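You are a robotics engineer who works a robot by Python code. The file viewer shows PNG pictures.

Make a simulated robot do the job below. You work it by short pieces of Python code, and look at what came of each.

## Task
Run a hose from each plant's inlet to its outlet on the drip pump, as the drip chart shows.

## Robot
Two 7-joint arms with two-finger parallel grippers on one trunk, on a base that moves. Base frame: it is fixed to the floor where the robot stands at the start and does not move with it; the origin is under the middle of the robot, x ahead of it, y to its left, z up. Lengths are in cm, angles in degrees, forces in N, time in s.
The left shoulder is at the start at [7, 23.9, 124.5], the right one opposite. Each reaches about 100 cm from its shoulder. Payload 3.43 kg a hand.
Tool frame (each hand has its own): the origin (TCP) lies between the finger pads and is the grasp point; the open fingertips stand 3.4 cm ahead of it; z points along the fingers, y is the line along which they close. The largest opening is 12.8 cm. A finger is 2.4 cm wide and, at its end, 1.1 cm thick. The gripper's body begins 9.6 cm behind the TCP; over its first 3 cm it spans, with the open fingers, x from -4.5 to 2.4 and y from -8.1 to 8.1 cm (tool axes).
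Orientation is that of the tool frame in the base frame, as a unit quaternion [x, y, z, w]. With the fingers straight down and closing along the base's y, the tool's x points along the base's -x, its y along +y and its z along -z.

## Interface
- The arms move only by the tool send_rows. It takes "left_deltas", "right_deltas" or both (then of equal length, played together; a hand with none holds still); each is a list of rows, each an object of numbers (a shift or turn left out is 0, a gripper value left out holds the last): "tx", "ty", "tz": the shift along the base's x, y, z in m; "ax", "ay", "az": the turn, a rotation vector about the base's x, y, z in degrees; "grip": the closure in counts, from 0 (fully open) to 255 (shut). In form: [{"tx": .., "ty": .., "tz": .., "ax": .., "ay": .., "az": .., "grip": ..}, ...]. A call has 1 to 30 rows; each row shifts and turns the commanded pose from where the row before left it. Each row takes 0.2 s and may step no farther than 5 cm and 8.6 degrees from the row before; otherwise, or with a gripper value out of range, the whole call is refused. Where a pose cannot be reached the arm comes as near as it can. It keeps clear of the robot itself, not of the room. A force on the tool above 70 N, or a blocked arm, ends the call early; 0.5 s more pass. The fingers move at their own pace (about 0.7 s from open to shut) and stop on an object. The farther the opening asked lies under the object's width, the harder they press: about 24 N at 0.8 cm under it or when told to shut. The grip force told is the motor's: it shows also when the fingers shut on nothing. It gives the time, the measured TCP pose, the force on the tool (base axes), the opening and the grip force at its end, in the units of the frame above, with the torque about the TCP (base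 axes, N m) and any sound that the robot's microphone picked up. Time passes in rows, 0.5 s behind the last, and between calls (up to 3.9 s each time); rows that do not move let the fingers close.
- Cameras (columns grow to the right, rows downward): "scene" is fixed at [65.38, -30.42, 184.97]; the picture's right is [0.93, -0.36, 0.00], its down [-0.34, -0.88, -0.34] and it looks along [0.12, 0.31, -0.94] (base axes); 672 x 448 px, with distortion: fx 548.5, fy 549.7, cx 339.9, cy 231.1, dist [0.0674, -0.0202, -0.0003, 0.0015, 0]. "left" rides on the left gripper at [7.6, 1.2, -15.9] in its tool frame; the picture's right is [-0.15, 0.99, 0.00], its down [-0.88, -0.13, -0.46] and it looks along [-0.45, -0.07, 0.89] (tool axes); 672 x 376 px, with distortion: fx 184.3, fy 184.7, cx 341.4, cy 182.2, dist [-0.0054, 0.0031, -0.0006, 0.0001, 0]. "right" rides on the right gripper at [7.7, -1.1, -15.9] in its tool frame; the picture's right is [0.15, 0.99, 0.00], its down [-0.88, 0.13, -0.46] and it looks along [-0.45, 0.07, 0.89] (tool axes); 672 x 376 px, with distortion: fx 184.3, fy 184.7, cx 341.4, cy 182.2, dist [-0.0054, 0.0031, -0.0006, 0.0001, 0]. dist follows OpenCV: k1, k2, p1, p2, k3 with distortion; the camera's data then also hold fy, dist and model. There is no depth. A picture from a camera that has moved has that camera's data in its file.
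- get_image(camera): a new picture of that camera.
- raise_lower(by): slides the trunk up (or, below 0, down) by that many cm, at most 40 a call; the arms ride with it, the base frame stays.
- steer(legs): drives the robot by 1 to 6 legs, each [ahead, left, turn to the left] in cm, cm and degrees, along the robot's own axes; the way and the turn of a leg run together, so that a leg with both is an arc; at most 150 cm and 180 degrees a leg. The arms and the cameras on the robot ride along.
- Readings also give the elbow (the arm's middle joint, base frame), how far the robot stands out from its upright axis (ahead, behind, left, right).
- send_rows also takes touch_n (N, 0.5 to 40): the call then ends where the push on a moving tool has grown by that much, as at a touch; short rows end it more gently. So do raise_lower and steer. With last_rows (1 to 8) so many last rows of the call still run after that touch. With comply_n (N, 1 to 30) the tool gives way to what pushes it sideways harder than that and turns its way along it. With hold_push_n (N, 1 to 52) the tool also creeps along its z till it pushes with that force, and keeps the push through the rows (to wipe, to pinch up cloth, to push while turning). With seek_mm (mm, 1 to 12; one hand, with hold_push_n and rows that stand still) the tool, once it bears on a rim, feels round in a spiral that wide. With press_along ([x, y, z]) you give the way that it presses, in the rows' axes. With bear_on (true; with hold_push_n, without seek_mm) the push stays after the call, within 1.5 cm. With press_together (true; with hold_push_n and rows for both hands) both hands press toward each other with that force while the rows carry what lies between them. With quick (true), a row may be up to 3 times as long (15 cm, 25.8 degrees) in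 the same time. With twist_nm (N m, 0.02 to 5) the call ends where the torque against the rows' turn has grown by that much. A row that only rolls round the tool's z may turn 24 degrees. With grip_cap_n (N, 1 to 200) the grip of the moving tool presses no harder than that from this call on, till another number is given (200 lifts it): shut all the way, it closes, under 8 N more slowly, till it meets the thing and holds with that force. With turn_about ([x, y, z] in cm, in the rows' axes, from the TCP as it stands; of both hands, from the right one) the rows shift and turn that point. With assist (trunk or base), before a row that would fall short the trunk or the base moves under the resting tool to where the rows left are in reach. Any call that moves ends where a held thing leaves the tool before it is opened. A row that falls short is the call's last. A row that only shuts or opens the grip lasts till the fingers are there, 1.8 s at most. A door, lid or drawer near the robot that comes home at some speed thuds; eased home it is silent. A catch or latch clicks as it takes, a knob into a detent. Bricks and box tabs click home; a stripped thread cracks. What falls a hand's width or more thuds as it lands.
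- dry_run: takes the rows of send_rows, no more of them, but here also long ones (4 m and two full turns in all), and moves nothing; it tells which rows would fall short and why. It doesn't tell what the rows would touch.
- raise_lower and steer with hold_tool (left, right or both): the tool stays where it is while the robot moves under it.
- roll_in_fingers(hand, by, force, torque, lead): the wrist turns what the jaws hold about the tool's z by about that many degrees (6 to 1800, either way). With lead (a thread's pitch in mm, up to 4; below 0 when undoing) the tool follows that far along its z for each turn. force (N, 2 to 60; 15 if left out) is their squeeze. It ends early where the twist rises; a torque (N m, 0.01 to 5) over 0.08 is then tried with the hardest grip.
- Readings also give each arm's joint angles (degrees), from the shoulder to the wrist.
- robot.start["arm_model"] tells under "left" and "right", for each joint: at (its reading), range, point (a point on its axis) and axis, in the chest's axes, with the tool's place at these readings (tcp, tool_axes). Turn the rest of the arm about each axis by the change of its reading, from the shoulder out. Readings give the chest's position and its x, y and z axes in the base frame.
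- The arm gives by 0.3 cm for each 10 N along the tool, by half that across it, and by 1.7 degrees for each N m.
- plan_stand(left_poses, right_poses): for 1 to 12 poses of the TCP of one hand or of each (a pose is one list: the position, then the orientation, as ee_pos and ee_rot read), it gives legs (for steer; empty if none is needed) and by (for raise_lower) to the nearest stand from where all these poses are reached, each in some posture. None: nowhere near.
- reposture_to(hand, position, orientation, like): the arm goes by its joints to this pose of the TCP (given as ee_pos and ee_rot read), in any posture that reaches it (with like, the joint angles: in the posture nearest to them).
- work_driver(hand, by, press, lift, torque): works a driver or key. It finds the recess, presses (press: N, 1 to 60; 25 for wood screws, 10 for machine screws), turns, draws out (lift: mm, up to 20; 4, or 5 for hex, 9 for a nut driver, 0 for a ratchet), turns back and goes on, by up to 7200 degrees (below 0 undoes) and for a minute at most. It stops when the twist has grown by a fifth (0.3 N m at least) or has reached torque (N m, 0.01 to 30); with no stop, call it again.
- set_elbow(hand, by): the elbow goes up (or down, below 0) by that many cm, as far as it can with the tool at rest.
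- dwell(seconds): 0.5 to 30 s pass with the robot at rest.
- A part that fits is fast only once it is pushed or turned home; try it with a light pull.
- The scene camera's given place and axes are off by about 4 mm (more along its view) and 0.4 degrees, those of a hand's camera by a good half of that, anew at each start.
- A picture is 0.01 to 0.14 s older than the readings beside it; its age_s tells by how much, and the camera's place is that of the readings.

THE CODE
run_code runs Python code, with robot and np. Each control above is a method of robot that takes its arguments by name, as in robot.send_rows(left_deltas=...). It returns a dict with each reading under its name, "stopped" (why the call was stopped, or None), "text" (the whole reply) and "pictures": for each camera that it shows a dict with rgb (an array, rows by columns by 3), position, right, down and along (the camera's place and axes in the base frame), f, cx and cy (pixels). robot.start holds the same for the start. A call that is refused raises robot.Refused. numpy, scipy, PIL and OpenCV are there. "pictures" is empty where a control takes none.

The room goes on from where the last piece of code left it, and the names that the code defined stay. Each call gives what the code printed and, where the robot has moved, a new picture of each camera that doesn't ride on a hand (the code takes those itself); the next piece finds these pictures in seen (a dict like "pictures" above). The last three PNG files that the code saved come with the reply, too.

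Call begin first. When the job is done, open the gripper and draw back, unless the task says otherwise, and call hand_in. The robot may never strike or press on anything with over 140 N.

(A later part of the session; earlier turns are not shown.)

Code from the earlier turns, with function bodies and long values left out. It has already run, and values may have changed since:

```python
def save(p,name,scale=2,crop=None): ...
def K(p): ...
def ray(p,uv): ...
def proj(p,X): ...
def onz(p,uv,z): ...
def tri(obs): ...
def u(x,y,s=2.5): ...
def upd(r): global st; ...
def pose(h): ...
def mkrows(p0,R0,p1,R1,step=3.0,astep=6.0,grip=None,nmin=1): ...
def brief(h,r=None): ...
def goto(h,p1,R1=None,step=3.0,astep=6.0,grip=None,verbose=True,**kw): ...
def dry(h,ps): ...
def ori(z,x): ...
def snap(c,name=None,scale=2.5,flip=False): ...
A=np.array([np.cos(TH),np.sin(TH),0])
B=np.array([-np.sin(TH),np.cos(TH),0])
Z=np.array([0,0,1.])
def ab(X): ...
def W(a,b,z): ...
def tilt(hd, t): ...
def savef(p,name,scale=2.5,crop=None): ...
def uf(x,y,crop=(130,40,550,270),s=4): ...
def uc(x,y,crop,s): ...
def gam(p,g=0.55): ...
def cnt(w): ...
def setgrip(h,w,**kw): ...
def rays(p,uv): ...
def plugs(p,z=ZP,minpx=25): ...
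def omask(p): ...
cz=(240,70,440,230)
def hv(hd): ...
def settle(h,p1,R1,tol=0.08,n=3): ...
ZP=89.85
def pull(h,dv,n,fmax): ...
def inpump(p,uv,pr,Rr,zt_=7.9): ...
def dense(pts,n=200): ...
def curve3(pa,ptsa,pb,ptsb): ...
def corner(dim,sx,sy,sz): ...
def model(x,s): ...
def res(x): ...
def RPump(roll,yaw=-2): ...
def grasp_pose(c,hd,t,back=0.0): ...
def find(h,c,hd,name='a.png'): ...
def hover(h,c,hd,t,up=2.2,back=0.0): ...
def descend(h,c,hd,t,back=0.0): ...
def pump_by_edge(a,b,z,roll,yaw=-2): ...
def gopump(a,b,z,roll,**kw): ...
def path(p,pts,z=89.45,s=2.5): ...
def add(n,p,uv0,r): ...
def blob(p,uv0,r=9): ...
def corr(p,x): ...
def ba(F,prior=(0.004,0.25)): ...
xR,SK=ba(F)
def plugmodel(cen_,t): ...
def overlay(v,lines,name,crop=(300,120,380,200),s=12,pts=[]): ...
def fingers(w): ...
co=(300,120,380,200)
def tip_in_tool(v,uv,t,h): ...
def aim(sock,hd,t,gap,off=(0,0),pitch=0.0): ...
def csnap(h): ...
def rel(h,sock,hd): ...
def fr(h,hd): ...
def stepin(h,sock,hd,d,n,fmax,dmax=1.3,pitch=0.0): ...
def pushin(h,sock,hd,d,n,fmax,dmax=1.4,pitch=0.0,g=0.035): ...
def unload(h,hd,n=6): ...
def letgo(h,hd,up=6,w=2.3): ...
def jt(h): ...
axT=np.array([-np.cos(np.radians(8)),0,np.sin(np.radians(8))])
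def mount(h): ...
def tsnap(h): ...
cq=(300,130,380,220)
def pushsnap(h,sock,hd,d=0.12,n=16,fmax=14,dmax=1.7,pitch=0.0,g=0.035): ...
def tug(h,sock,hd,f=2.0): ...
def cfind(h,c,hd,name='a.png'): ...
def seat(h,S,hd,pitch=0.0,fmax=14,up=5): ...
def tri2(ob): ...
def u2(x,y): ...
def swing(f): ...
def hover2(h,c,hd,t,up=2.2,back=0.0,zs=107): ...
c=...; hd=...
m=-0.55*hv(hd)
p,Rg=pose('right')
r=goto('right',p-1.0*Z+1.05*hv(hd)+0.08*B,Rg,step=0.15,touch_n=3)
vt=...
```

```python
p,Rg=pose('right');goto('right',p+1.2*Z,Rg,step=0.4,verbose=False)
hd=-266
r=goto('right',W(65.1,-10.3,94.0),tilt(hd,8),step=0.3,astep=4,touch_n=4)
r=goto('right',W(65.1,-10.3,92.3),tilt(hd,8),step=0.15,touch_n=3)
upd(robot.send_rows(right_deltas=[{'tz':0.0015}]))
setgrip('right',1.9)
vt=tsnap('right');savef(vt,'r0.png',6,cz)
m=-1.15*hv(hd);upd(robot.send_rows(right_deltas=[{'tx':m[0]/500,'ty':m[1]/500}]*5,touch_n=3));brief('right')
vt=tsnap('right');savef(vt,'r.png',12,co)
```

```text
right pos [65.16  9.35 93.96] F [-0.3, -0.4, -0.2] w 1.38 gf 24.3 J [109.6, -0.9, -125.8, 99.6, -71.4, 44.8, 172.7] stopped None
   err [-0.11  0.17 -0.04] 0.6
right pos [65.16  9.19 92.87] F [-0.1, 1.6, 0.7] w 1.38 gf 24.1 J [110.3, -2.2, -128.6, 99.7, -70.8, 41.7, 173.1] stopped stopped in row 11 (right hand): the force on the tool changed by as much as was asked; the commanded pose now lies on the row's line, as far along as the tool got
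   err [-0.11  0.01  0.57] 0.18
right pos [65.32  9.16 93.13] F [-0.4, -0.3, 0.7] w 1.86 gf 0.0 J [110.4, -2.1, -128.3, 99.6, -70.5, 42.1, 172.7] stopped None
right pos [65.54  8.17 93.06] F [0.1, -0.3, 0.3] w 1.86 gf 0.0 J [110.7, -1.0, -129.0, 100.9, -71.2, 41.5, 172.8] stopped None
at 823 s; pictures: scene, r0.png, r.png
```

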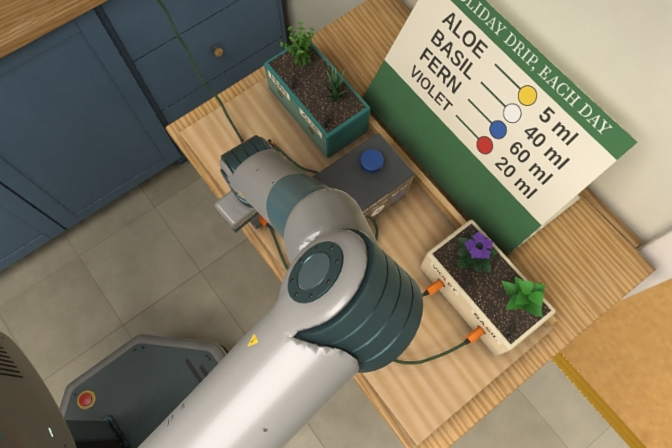

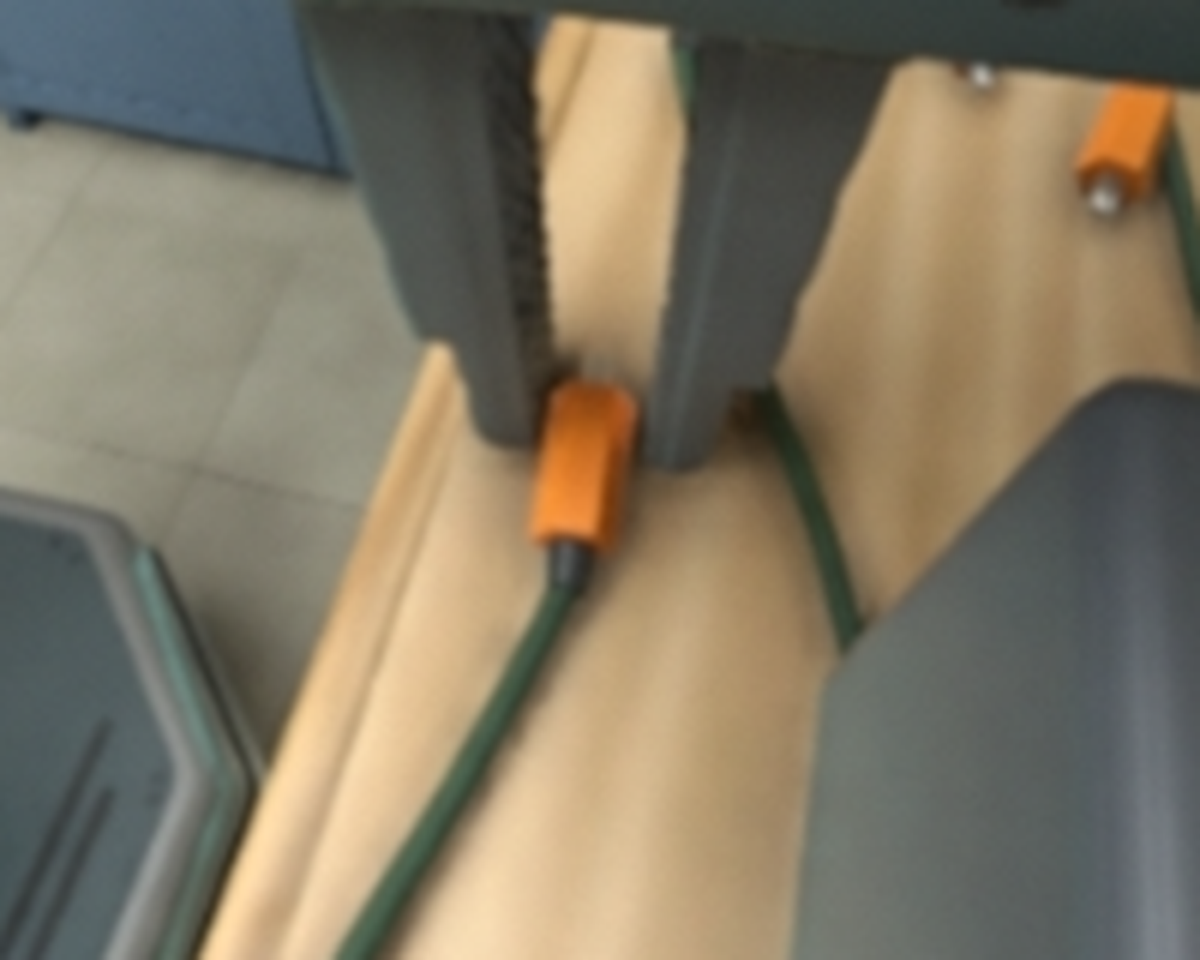

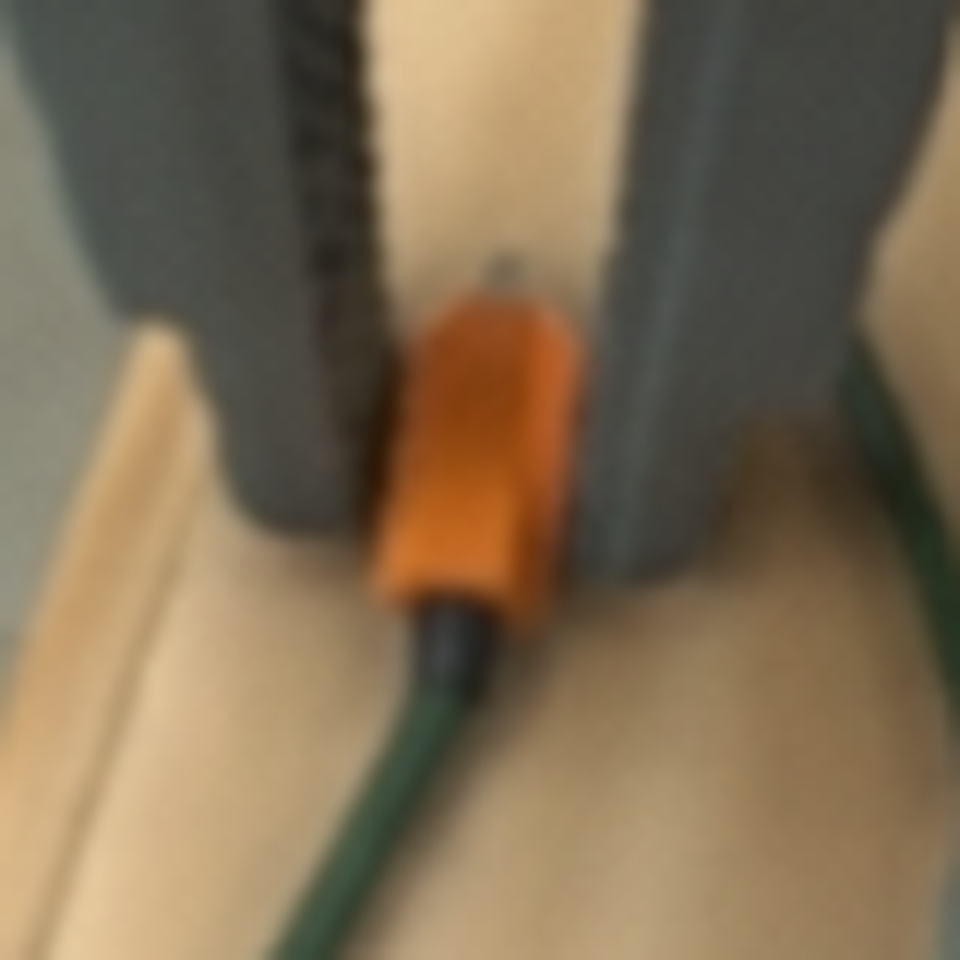

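```python
m=-0.62*hv(hd);upd(robot.send_rows(right_deltas=[{'tx':m[0]/300,'ty':m[1]/300}]*3,touch_n=3))
p,Rg=pose('right');r=goto('right',p-0.7*Z,Rg,step=0.12,touch_n=3)
upd(robot.send_rows(right_deltas=[{'tz':0.0008}]));setgrip('right',0)
zg=pose('right')[0][2];print('h',zg-ZP)
vt=tsnap('right');savef(vt,'r0.png',12,co)
p,Rg=pose('right');goto('right',p+2*Z,Rg,step=0.5)
vt=tsnap('right');savef(vt,'r.png',12,co)
```

```text
right pos [65.95  7.56 92.75] F [0.6, -0.2, -0.2] w 1.86 gf 0.3 J [110.6, -0.4, -129.4, 101.2, -71.5, 41.3, 172.6] stopped stopped in row 6 (right hand): the force on the tool changed by as much as was asked; the commanded pose now lies on the row's line, as far along as the tool got
   err [0.31 0.   0.37] 0.11
right pos [65.9   7.68 92.74] F [0.1, 0.9, 0.5] w 1.38 gf 24.1 J [110.7, -0.4, -129.3, 101.3, -71.4, 41.3, 172.6] stopped None
h 2.8900000000000006
right pos [65.81  7.66 94.73] F [0.4, 0.2, 0.2] w 1.38 gf 23.3 J [112.2, 0.5, -127.8, 101.8, -69.7, 42.9, 171.6] stopped None
   err [-0.09 -0.02 -0.01] 0.0
at 829 s; pictures: scene, r0.png, r.png
```

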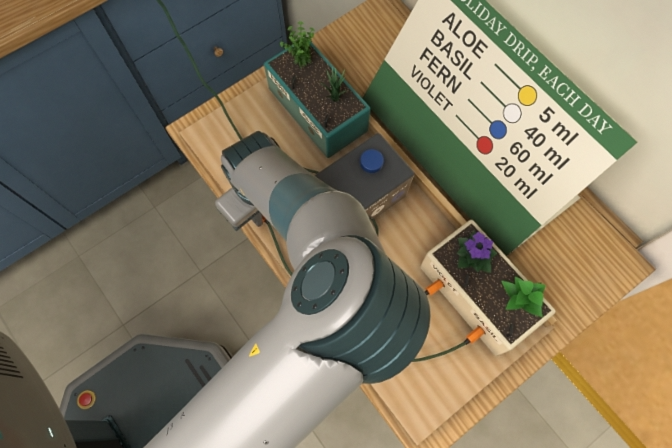

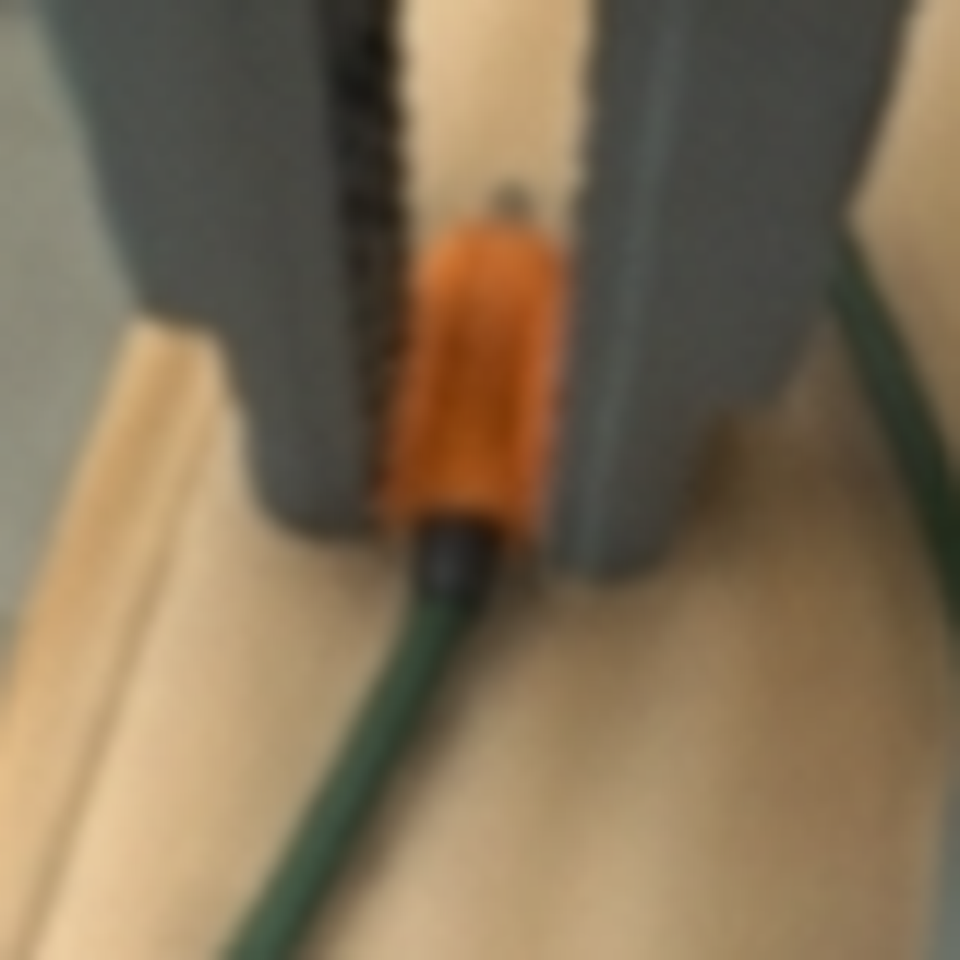

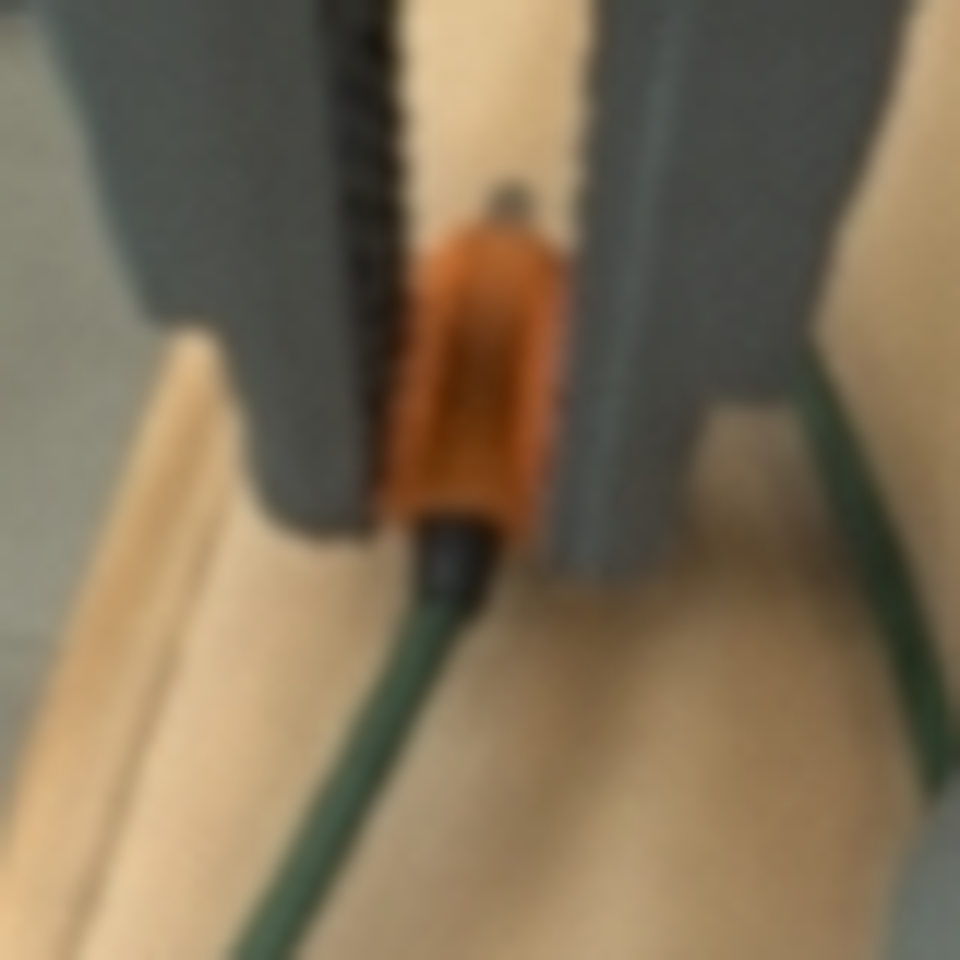

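```python
TIP=tip_in_tool(vt,uf(512,182,co,12),8,2.88);print(TIP)
r=dry('right',[(W(65,-16,106),tilt(-262,8)),(W(68,-25,112),tilt(-268,8)),(W(77,-29.5,110),tilt(-278,8)),(W(78,-30,101),tilt(-278,8)),(W(81.7,-29,96.5),tilt(-270,8))])
if 'every row' in r['text']:
    goto('right',W(65,-12,100),tilt(-262,8),step=0.6,touch_n=4,verbose=False)
    goto('right',W(65,-16,107),tilt(-262,8),step=0.6,touch_n=4,verbose=False)
    goto('right',W(70,-23,113),tilt(-268,8),step=0.8,verbose=False)
    goto('right',W(77,-28.5,111),tilt(-278,8),step=0.8)
    v=csnap('right');savef(v,'r.png');s=snap('scene','s.png')
```

```text
[-2.56  0.07  3.27]
every row is in reach
right pos [ 81.76  -4.71 111.18] F [0.3, 0.0, -0.6] w 1.38 gf 24.3 J [121.1, 21.1, -123.1, 91.5, -56.4, 64.0, 153.2] stopped None
   err [-0.21  0.03  0.18] 0.31
at 841 s; pictures: scene, r.png, s.png
```

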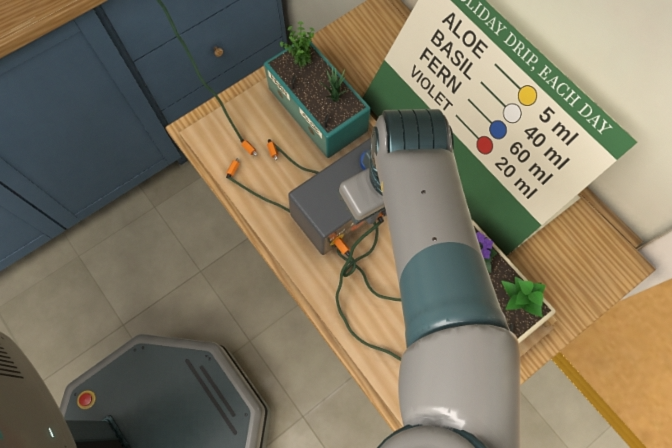

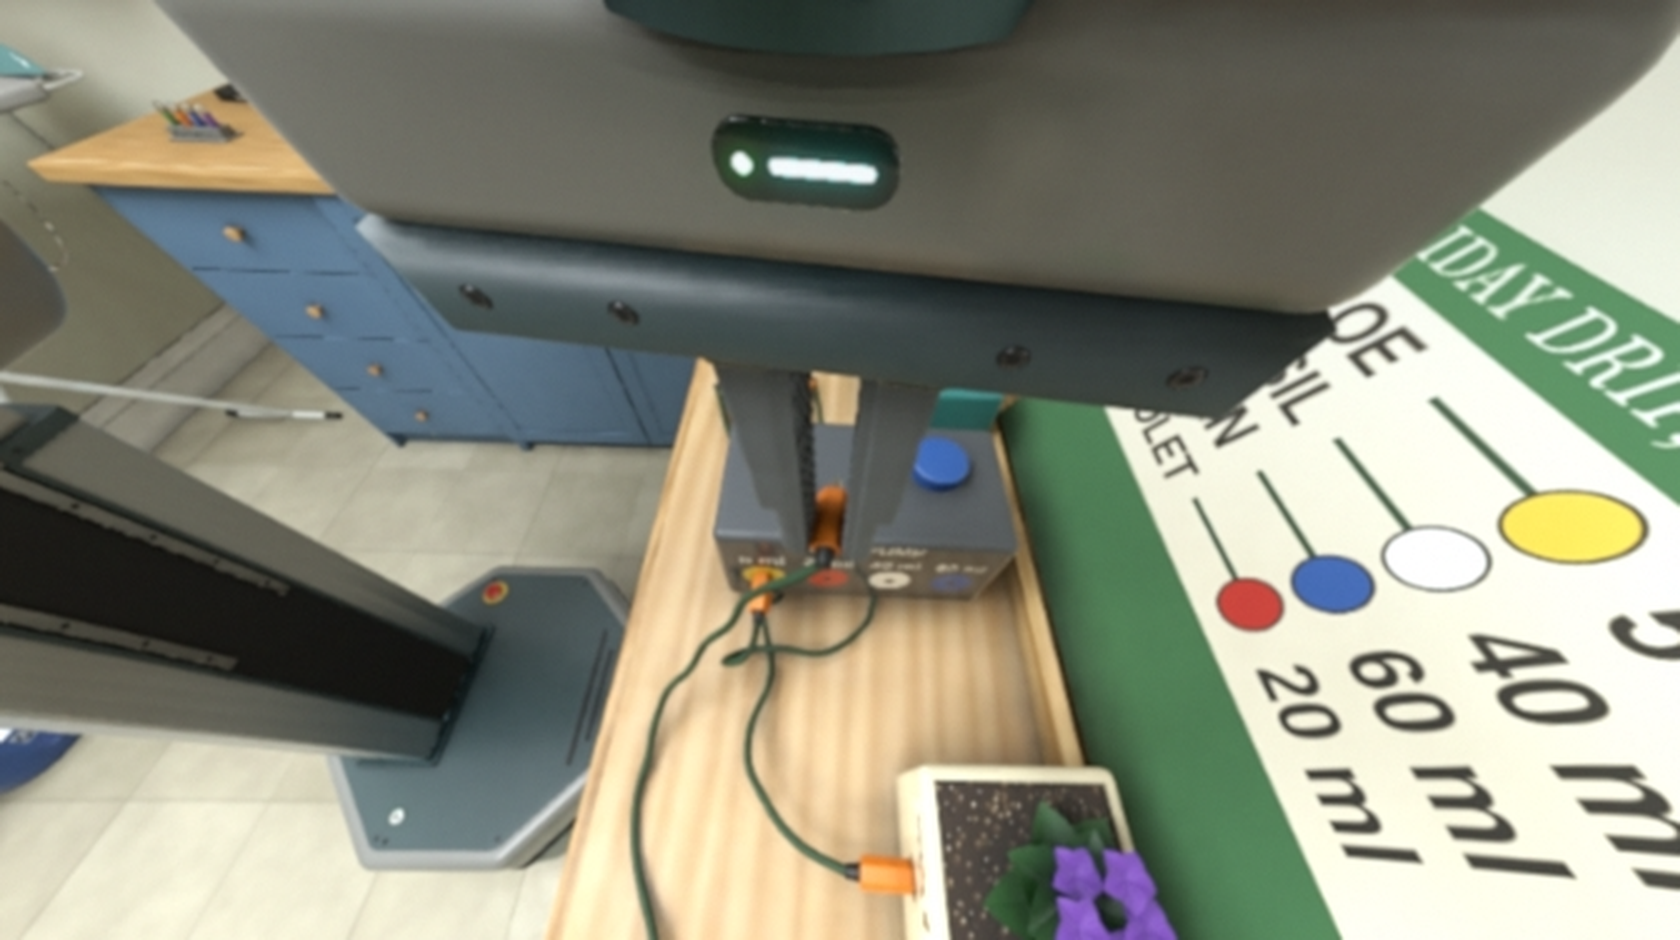

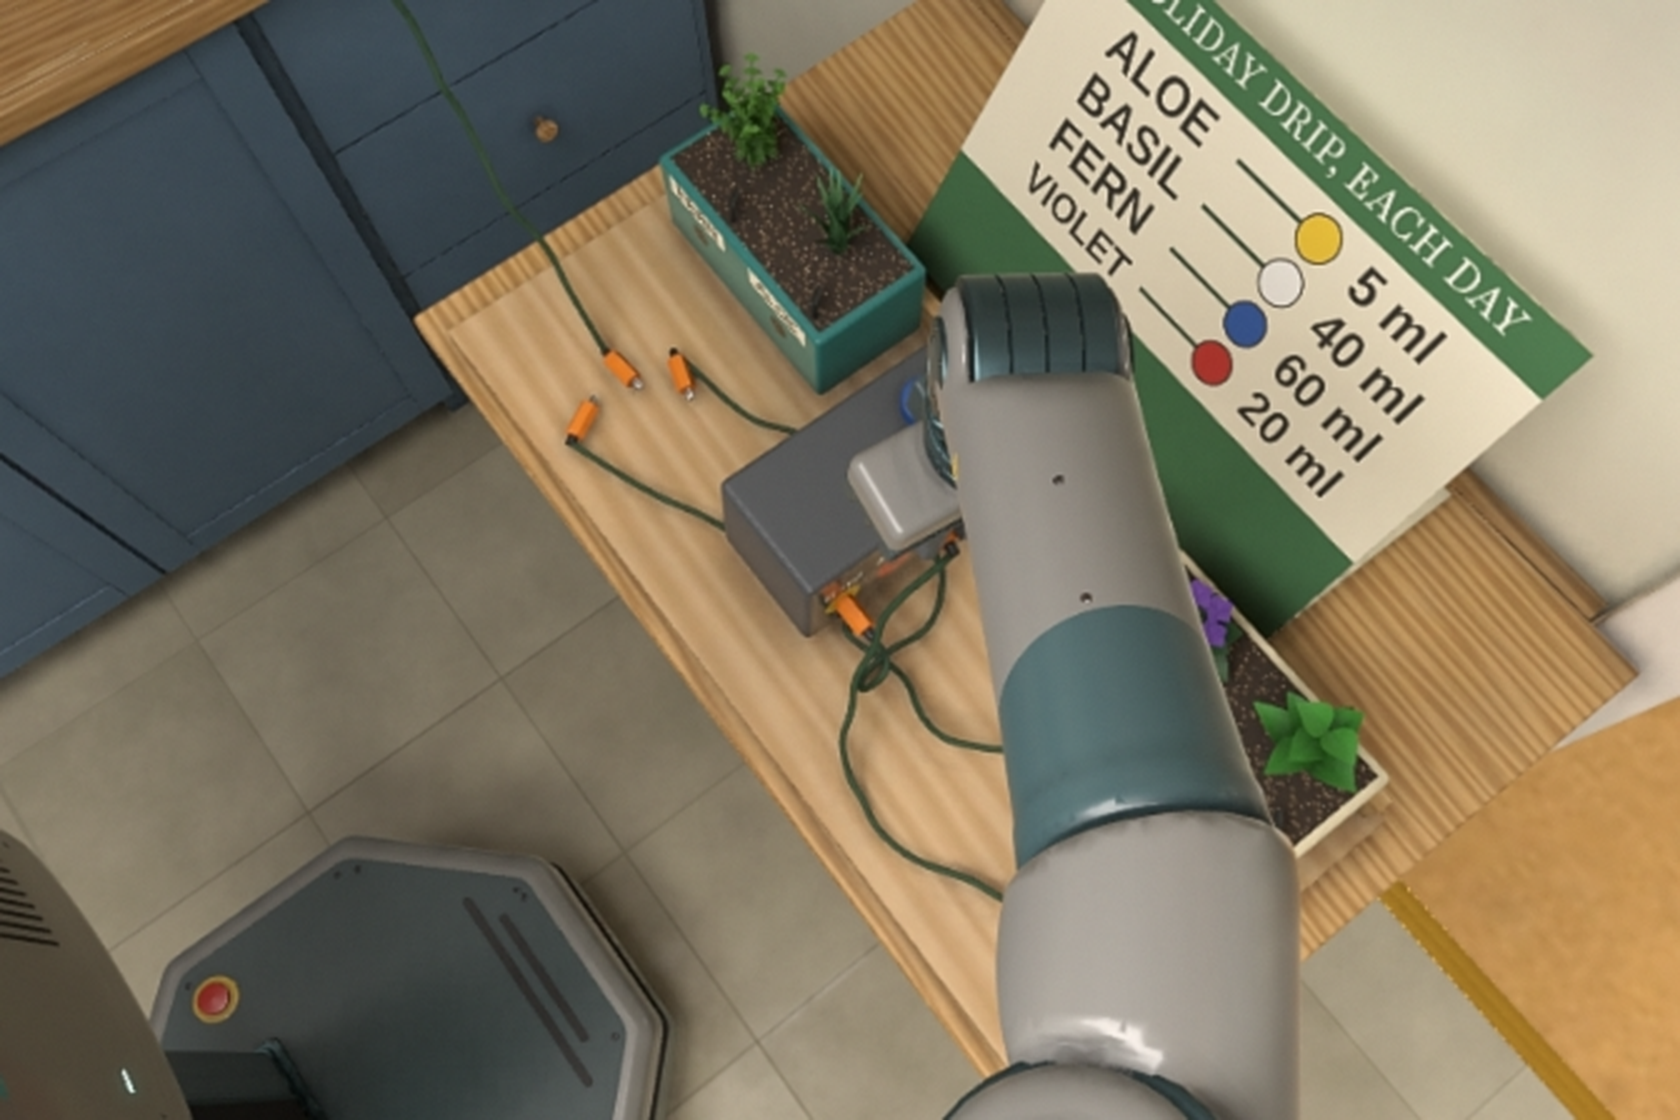

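```python
goto('right',W(78,-33.5,107),tilt(-278,8),step=0.7,touch_n=4,verbose=False)
goto('right',W(83,-32.5,101),tilt(-274,8),step=0.6,touch_n=4,verbose=False)
S=SK['white'];hd=-270
p,Rg=aim(S,hd,8,2.6)
r=goto('right',p,Rg,step=0.5,astep=3,touch_n=4)
settle('right',p,Rg)
vt=tsnap('right');overlay(vt['world'],[],'r0.png',cq,12,pts=[S]);overlay(vt,[[TIP-4*axT,TIP+4*axT]],'r1.png',cq,12);print(rel('right',S,hd))
savef(vt,'r.png',4,(130,40,550,270))
```

```text
right pos [86.71 -4.86 96.45] F [0.9, -0.9, 0.2] w 1.38 gf 23.9 J [105.8, 19.5, -125.1, 81.9, -63.3, 57.5, 139.6] stopped None
   err [-0.27 -0.01 -0.02] 0.13
settled [ 81.8  -30.07  96.49] err [0.04 0.01 0.02] 0.13
[-2.6  -0.04  0.02]
at 851 s; pictures: scene, r0.png, r1.png, r.png
```

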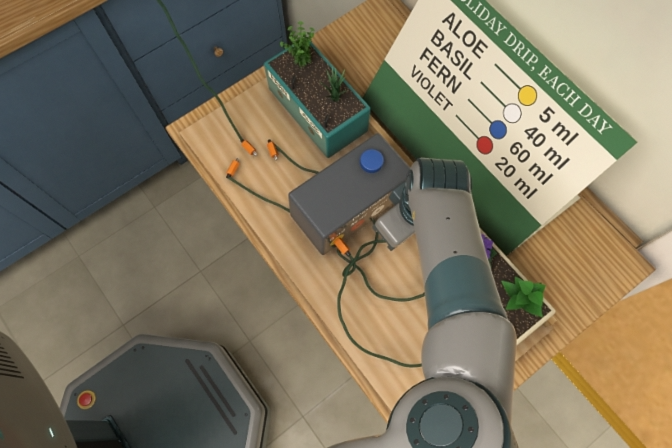

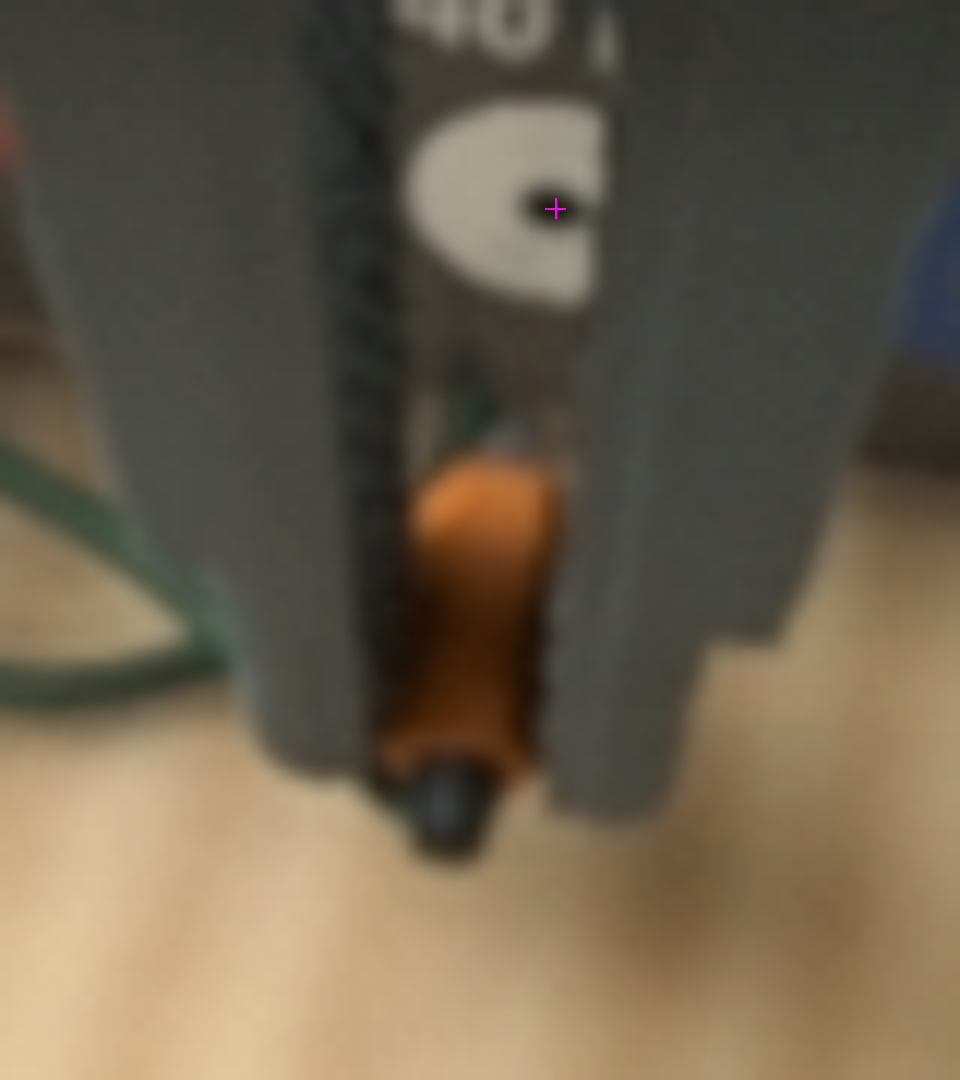

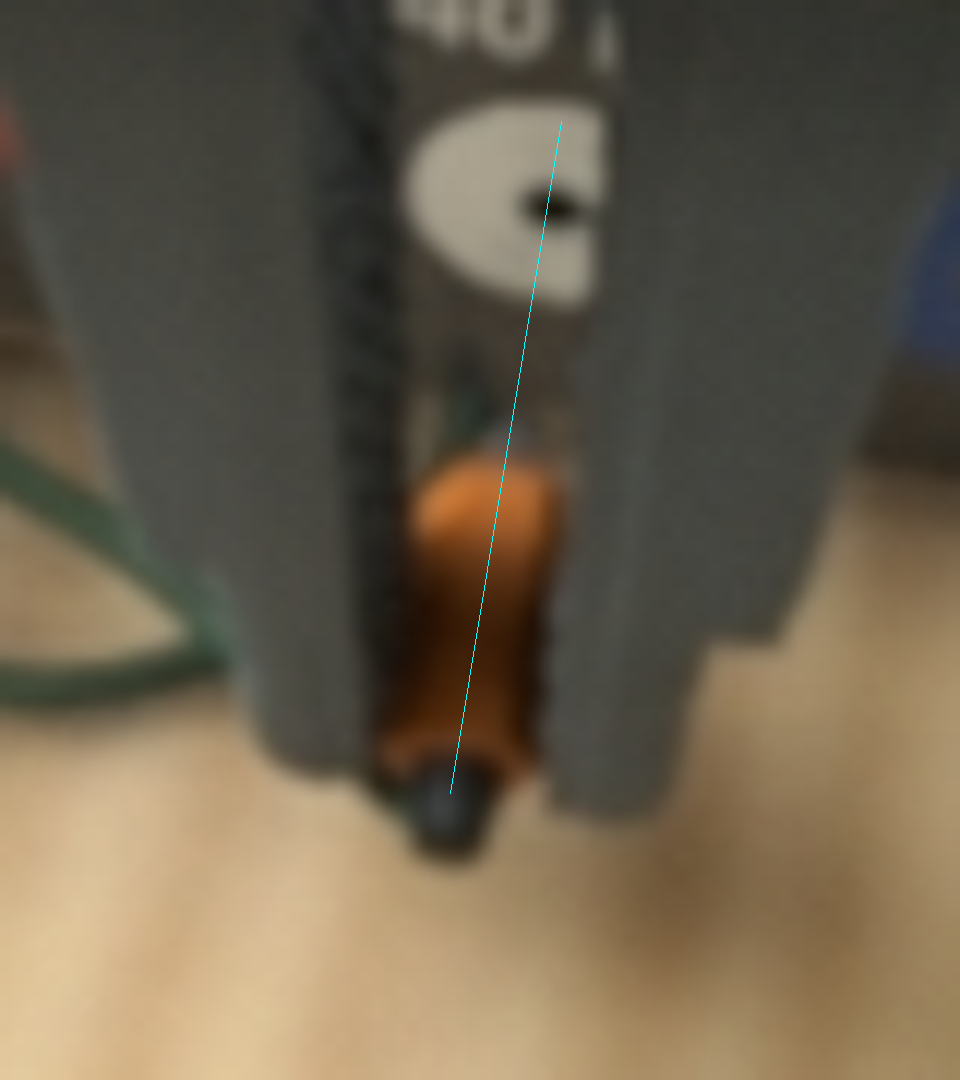

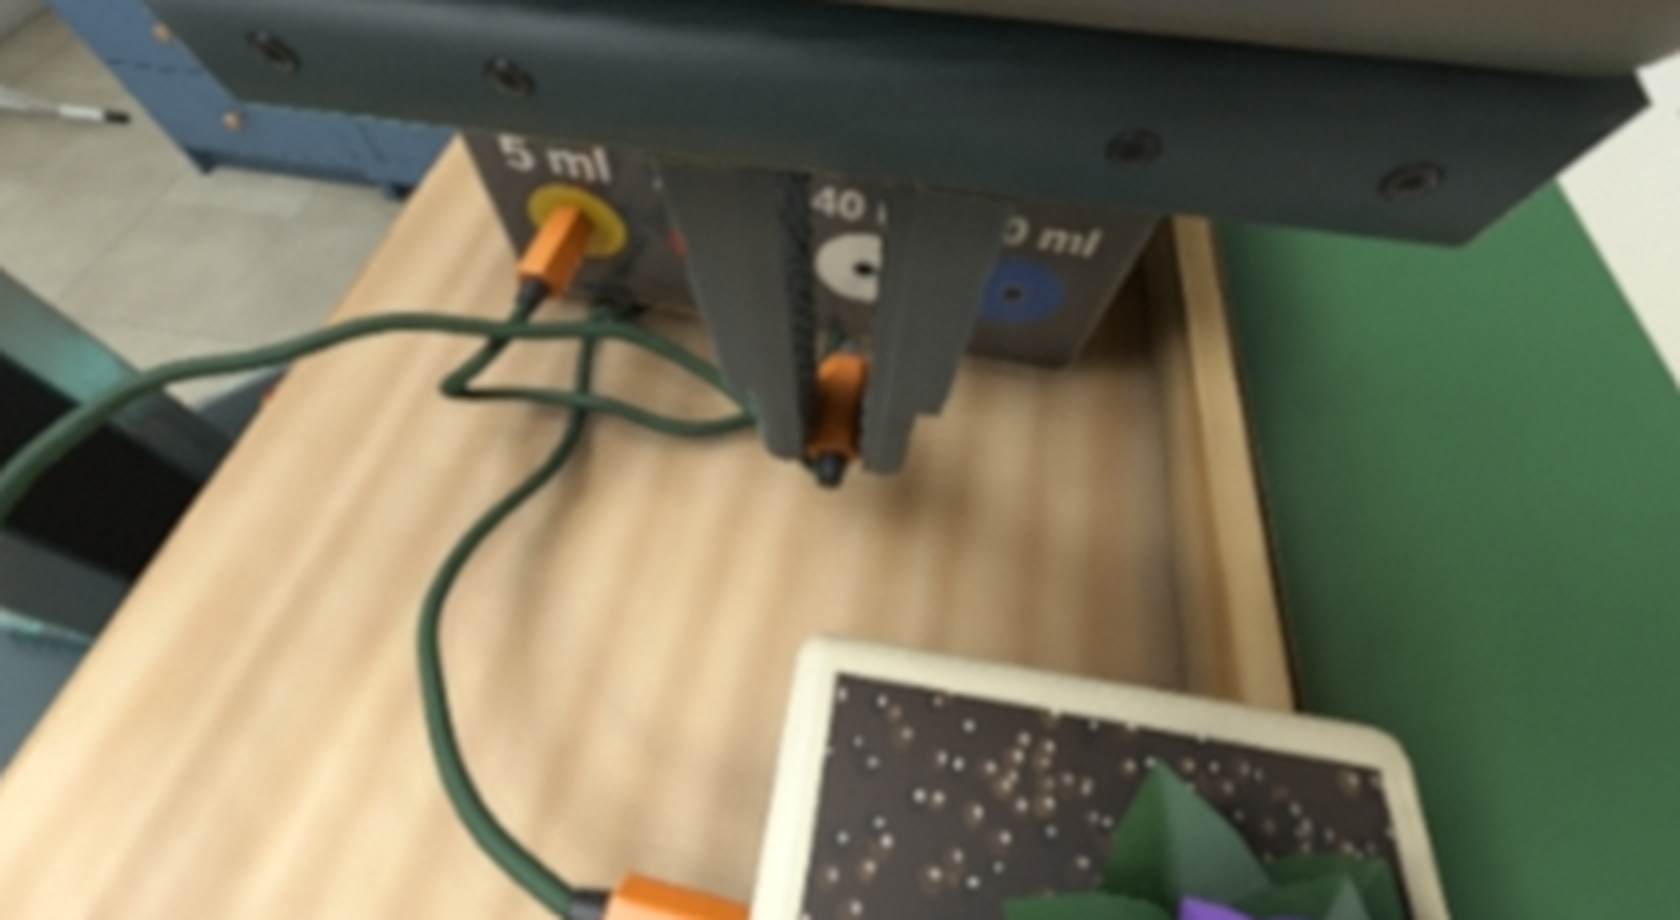

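```python
m=0.04*A;upd(robot.send_rows(right_deltas=[{'tx':m[0]/100,'ty':m[1]/100}]))
stepin('right',S,hd,0.45,4,3.0,dmax=-0.9)
vt=tsnap('right');overlay(vt,[[TIP-4*axT,TIP+4*axT]],'r1.png',cq,12)
stepin('right',S,hd,0.15,12,3.0,dmax=0.9)
vt=tsnap('right');overlay(vt,[[TIP-4*axT,TIP+4*axT]],'r.png',cq,12)
```

```text
depth,left,up [-2.14 -0.22 -0.02] F [ 0.04 -0.22 -0.1 ] [] 
depth,left,up [-1.69 -0.12  0.05] F [ 0.59 -0.81  0.1 ] [] 
depth,left,up [-1.29 -0.04  0.08] F [-0.16 -1.21 -0.1 ] [] 
depth,left,up [-0.8  -0.14 -0.03] F [-0.22 -0.04  0.3 ] [] 
depth,left,up [-0.8  -0.17  0.19] F [ 0.34  0.42 -0.2 ] [] 
depth,left,up [-0.61 -0.27  0.05] F [ 0.1  -0.03 -0.4 ] [] 
depth,left,up [-0.4  -0.17  0.17] F [-0.32 -0.01  0.2 ] [] 
depth,left,up [-0.37 -0.18  0.01] F [ 1.01 -0.1  -0.1 ] [] 
depth,left,up [-0.14 -0.28  0.12] F [-0.63 -0.02  0.6 ] [] 
depth,left,up [ 0.   -0.06  0.1 ] F [-0.32 -0.01  0.1 ] [] 
depth,left,up [ 0.12 -0.12  0.09] F [ 0.15  0.48 -0.2 ] [] 
depth,left,up [ 0.23 -0.22  0.04] F [-1.3   1.55  1.1 ] [] 
depth,left,up [ 0.27 -0.22  0.03] F [-5.82  0.11  2.6 ] []
at 861 s; pictures: scene, r1.png, r.png
```

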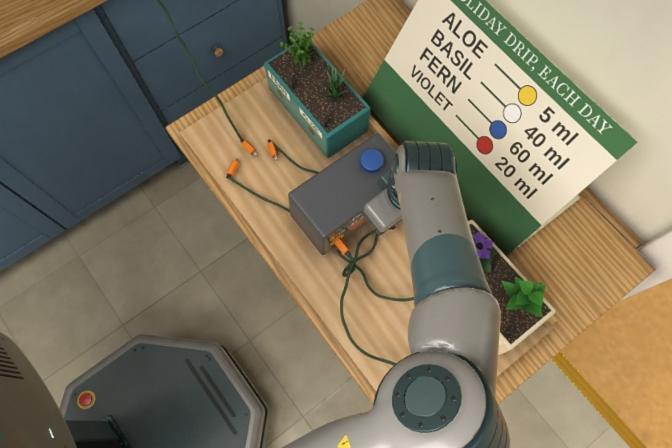

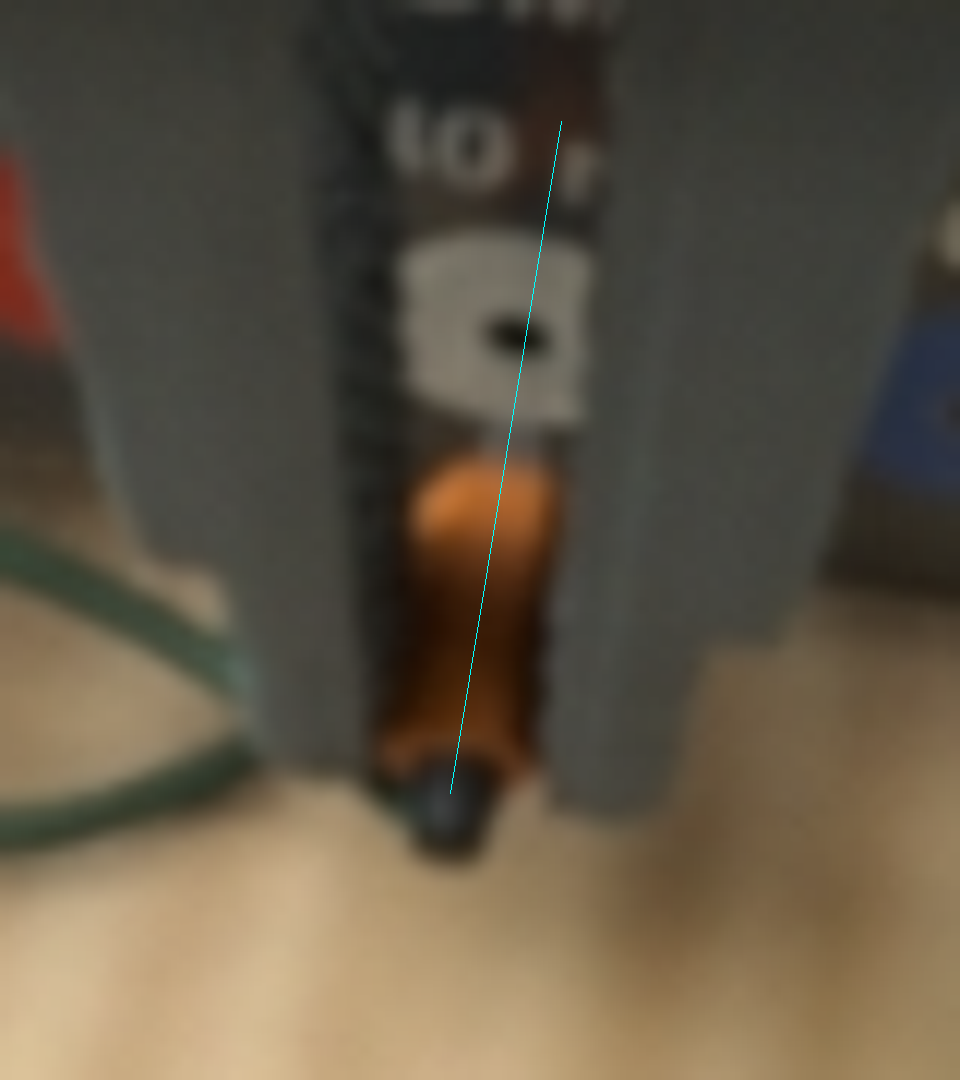

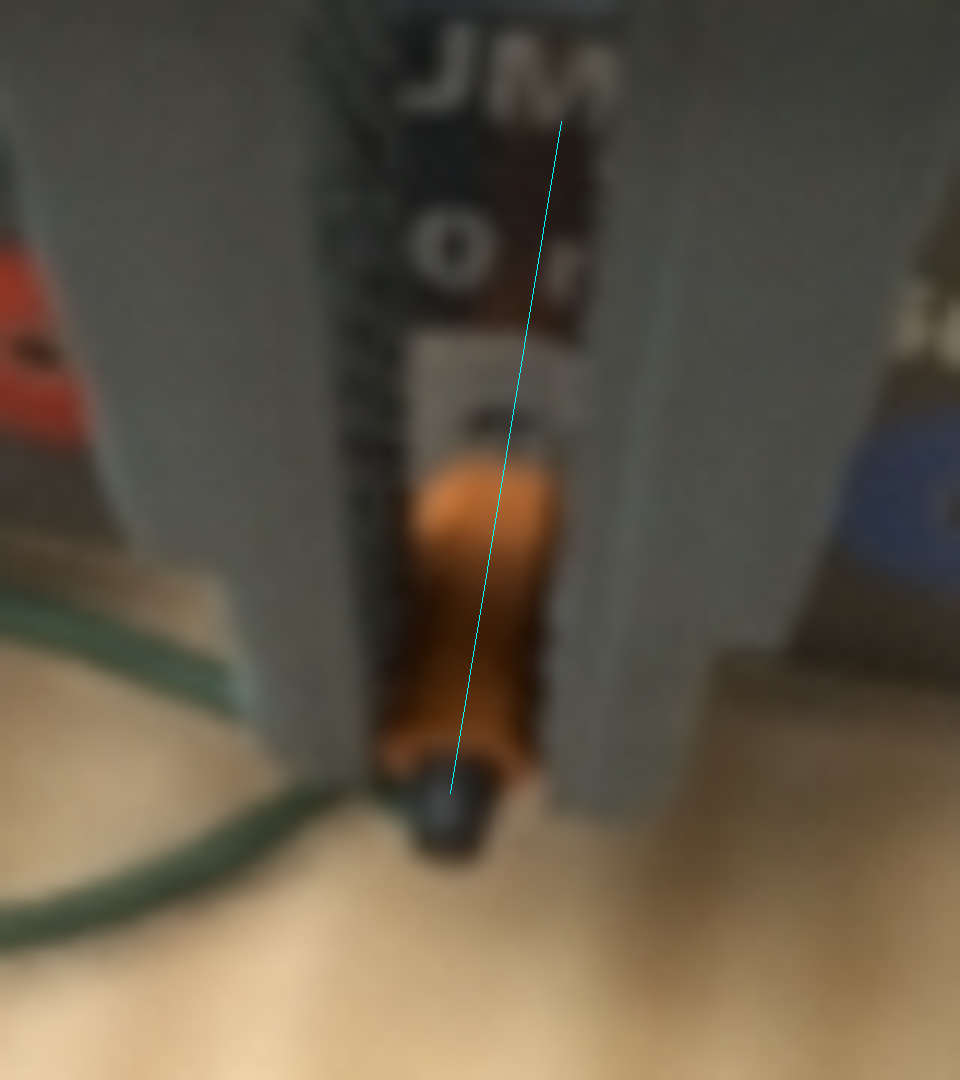

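```python
def mv(h,m,n=1,wait=1): return upd(robot.send_rows(**{h+'_deltas':[{'tx':m[0]/100/n,'ty':m[1]/100/n,'tz':m[2]/100/n}]*n+[{}]*wait}))
mv('right',-0.35*hv(hd));mv('right',0.15*Z+0.09*hv(hd+90))
stepin('right',S,hd,0.12,8,3.0,dmax=0.9)
vt=tsnap('right');overlay(vt,[],'r.png',cq,12)
```

```text
depth,left,up [0.17 0.05 0.07] F [-0.22 -0.04 -0.6 ] [] 
depth,left,up [ 0.18 -0.1   0.22] F [-1.24 -0.98 -2.1 ] [] 
depth,left,up [ 0.35 -0.19  0.15] F [-2.44 -1.14 -2.8 ] [] 
depth,left,up [ 0.32 -0.13  0.14] F [-3.15  0.65 -1.  ] []
at 865 s; pictures: scene, r.png
```

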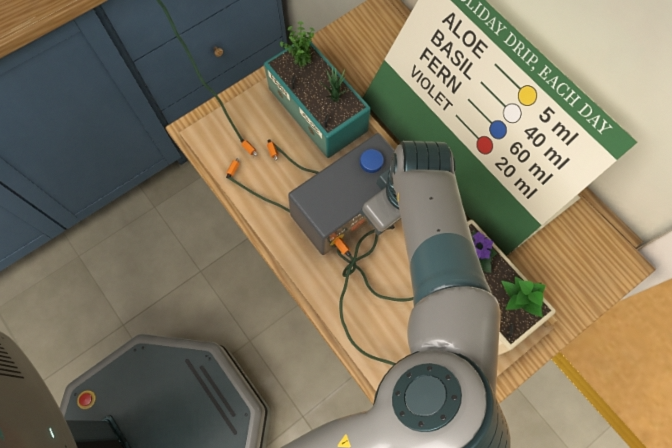

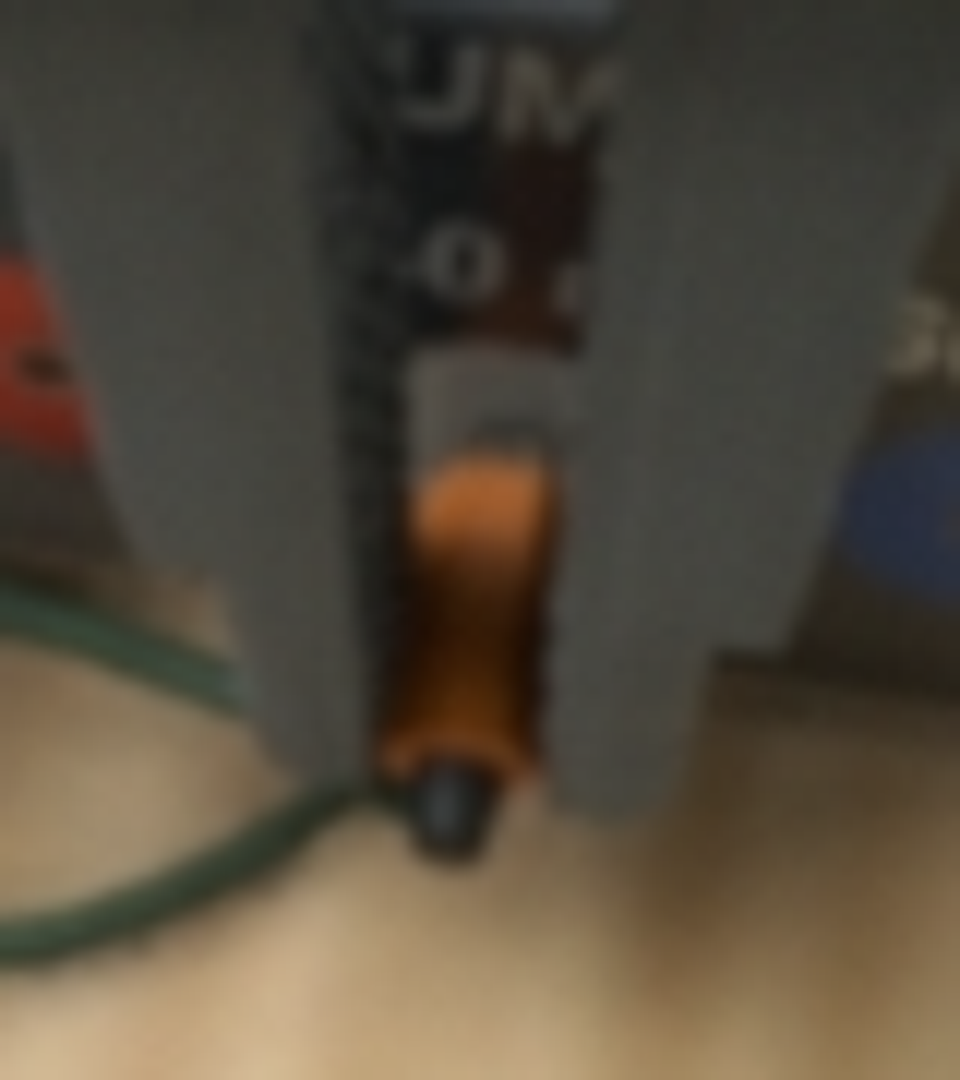

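```python
mv('right',-0.04*Z)
ok=seat('right',S,hd,fmax=13,up=6);print(ok)
```

```text
depth,left,up [0.43 0.04 0.01] F [-5.37 -0.13 -0.5 ] [] 
depth,left,up [ 0.45 -0.01  0.08] F [-6.13  1.14  0.2 ] [] 
depth,left,up [ 0.51 -0.02  0.14] F [-6.22  0.86  1.2 ] [] 
depth,left,up [ 0.67 -0.02  0.22] F [-9.23 -0.1  -0.1 ] [] 
depth,left,up [ 0.82 -0.08  0.14] F [-7.07 -0.56 -0.4 ] [] 
depth,left,up [ 0.87 -0.08  0.14] F [-6.71 -0.04 -0.8 ] ['heard: snap'] 
depth,left,up [ 1.04 -0.18  0.29] F [-7.55 -0.41  0.1 ] [] 
depth,left,up [ 0.94 -0.04  0.22] F [-8.73  0.16 -0.1 ] [] 
tug [ 0.94 -0.05  0.22] -8.39 []
tug [ 0.94 -0.06  0.22] -5.71 []
tug [ 0.93 -0.06  0.22] -4.53 []
tug [ 0.93 -0.05  0.23] -3.34 []
tug [ 0.92 -0.05  0.22] -1.83 []
tug [1.09 0.1  0.11] 1.78 []
tug [1.08 0.1  0.11] 2.78 []
mean F [ 2.27 -2.16 -0.75]
mean F [ 1.72 -1.16 -0.02]
mean F [ 2.37 -0.69  0.18]
mean F [0.5  1.16 0.39]
right pos [86.09 -1.24 96.7 ] F [0.4, -0.2, -0.1] w 2.27 gf 0.1 J [105.1, 15.5, -124.1, 79.2, -62.7, 58.2, 141.2] stopped None
right pos [ 86.3   -2.16 102.67] F [0.6, 0.3, 1.2] w 2.25 gf 0.1 J [110.1, 17.0, -123.0, 80.3, -59.5, 62.1, 140.0] stopped None
   err [-0.05 -0.14  0.03] 0.11
True
at 886 s; pictures: scene, r0.png, r.png
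```

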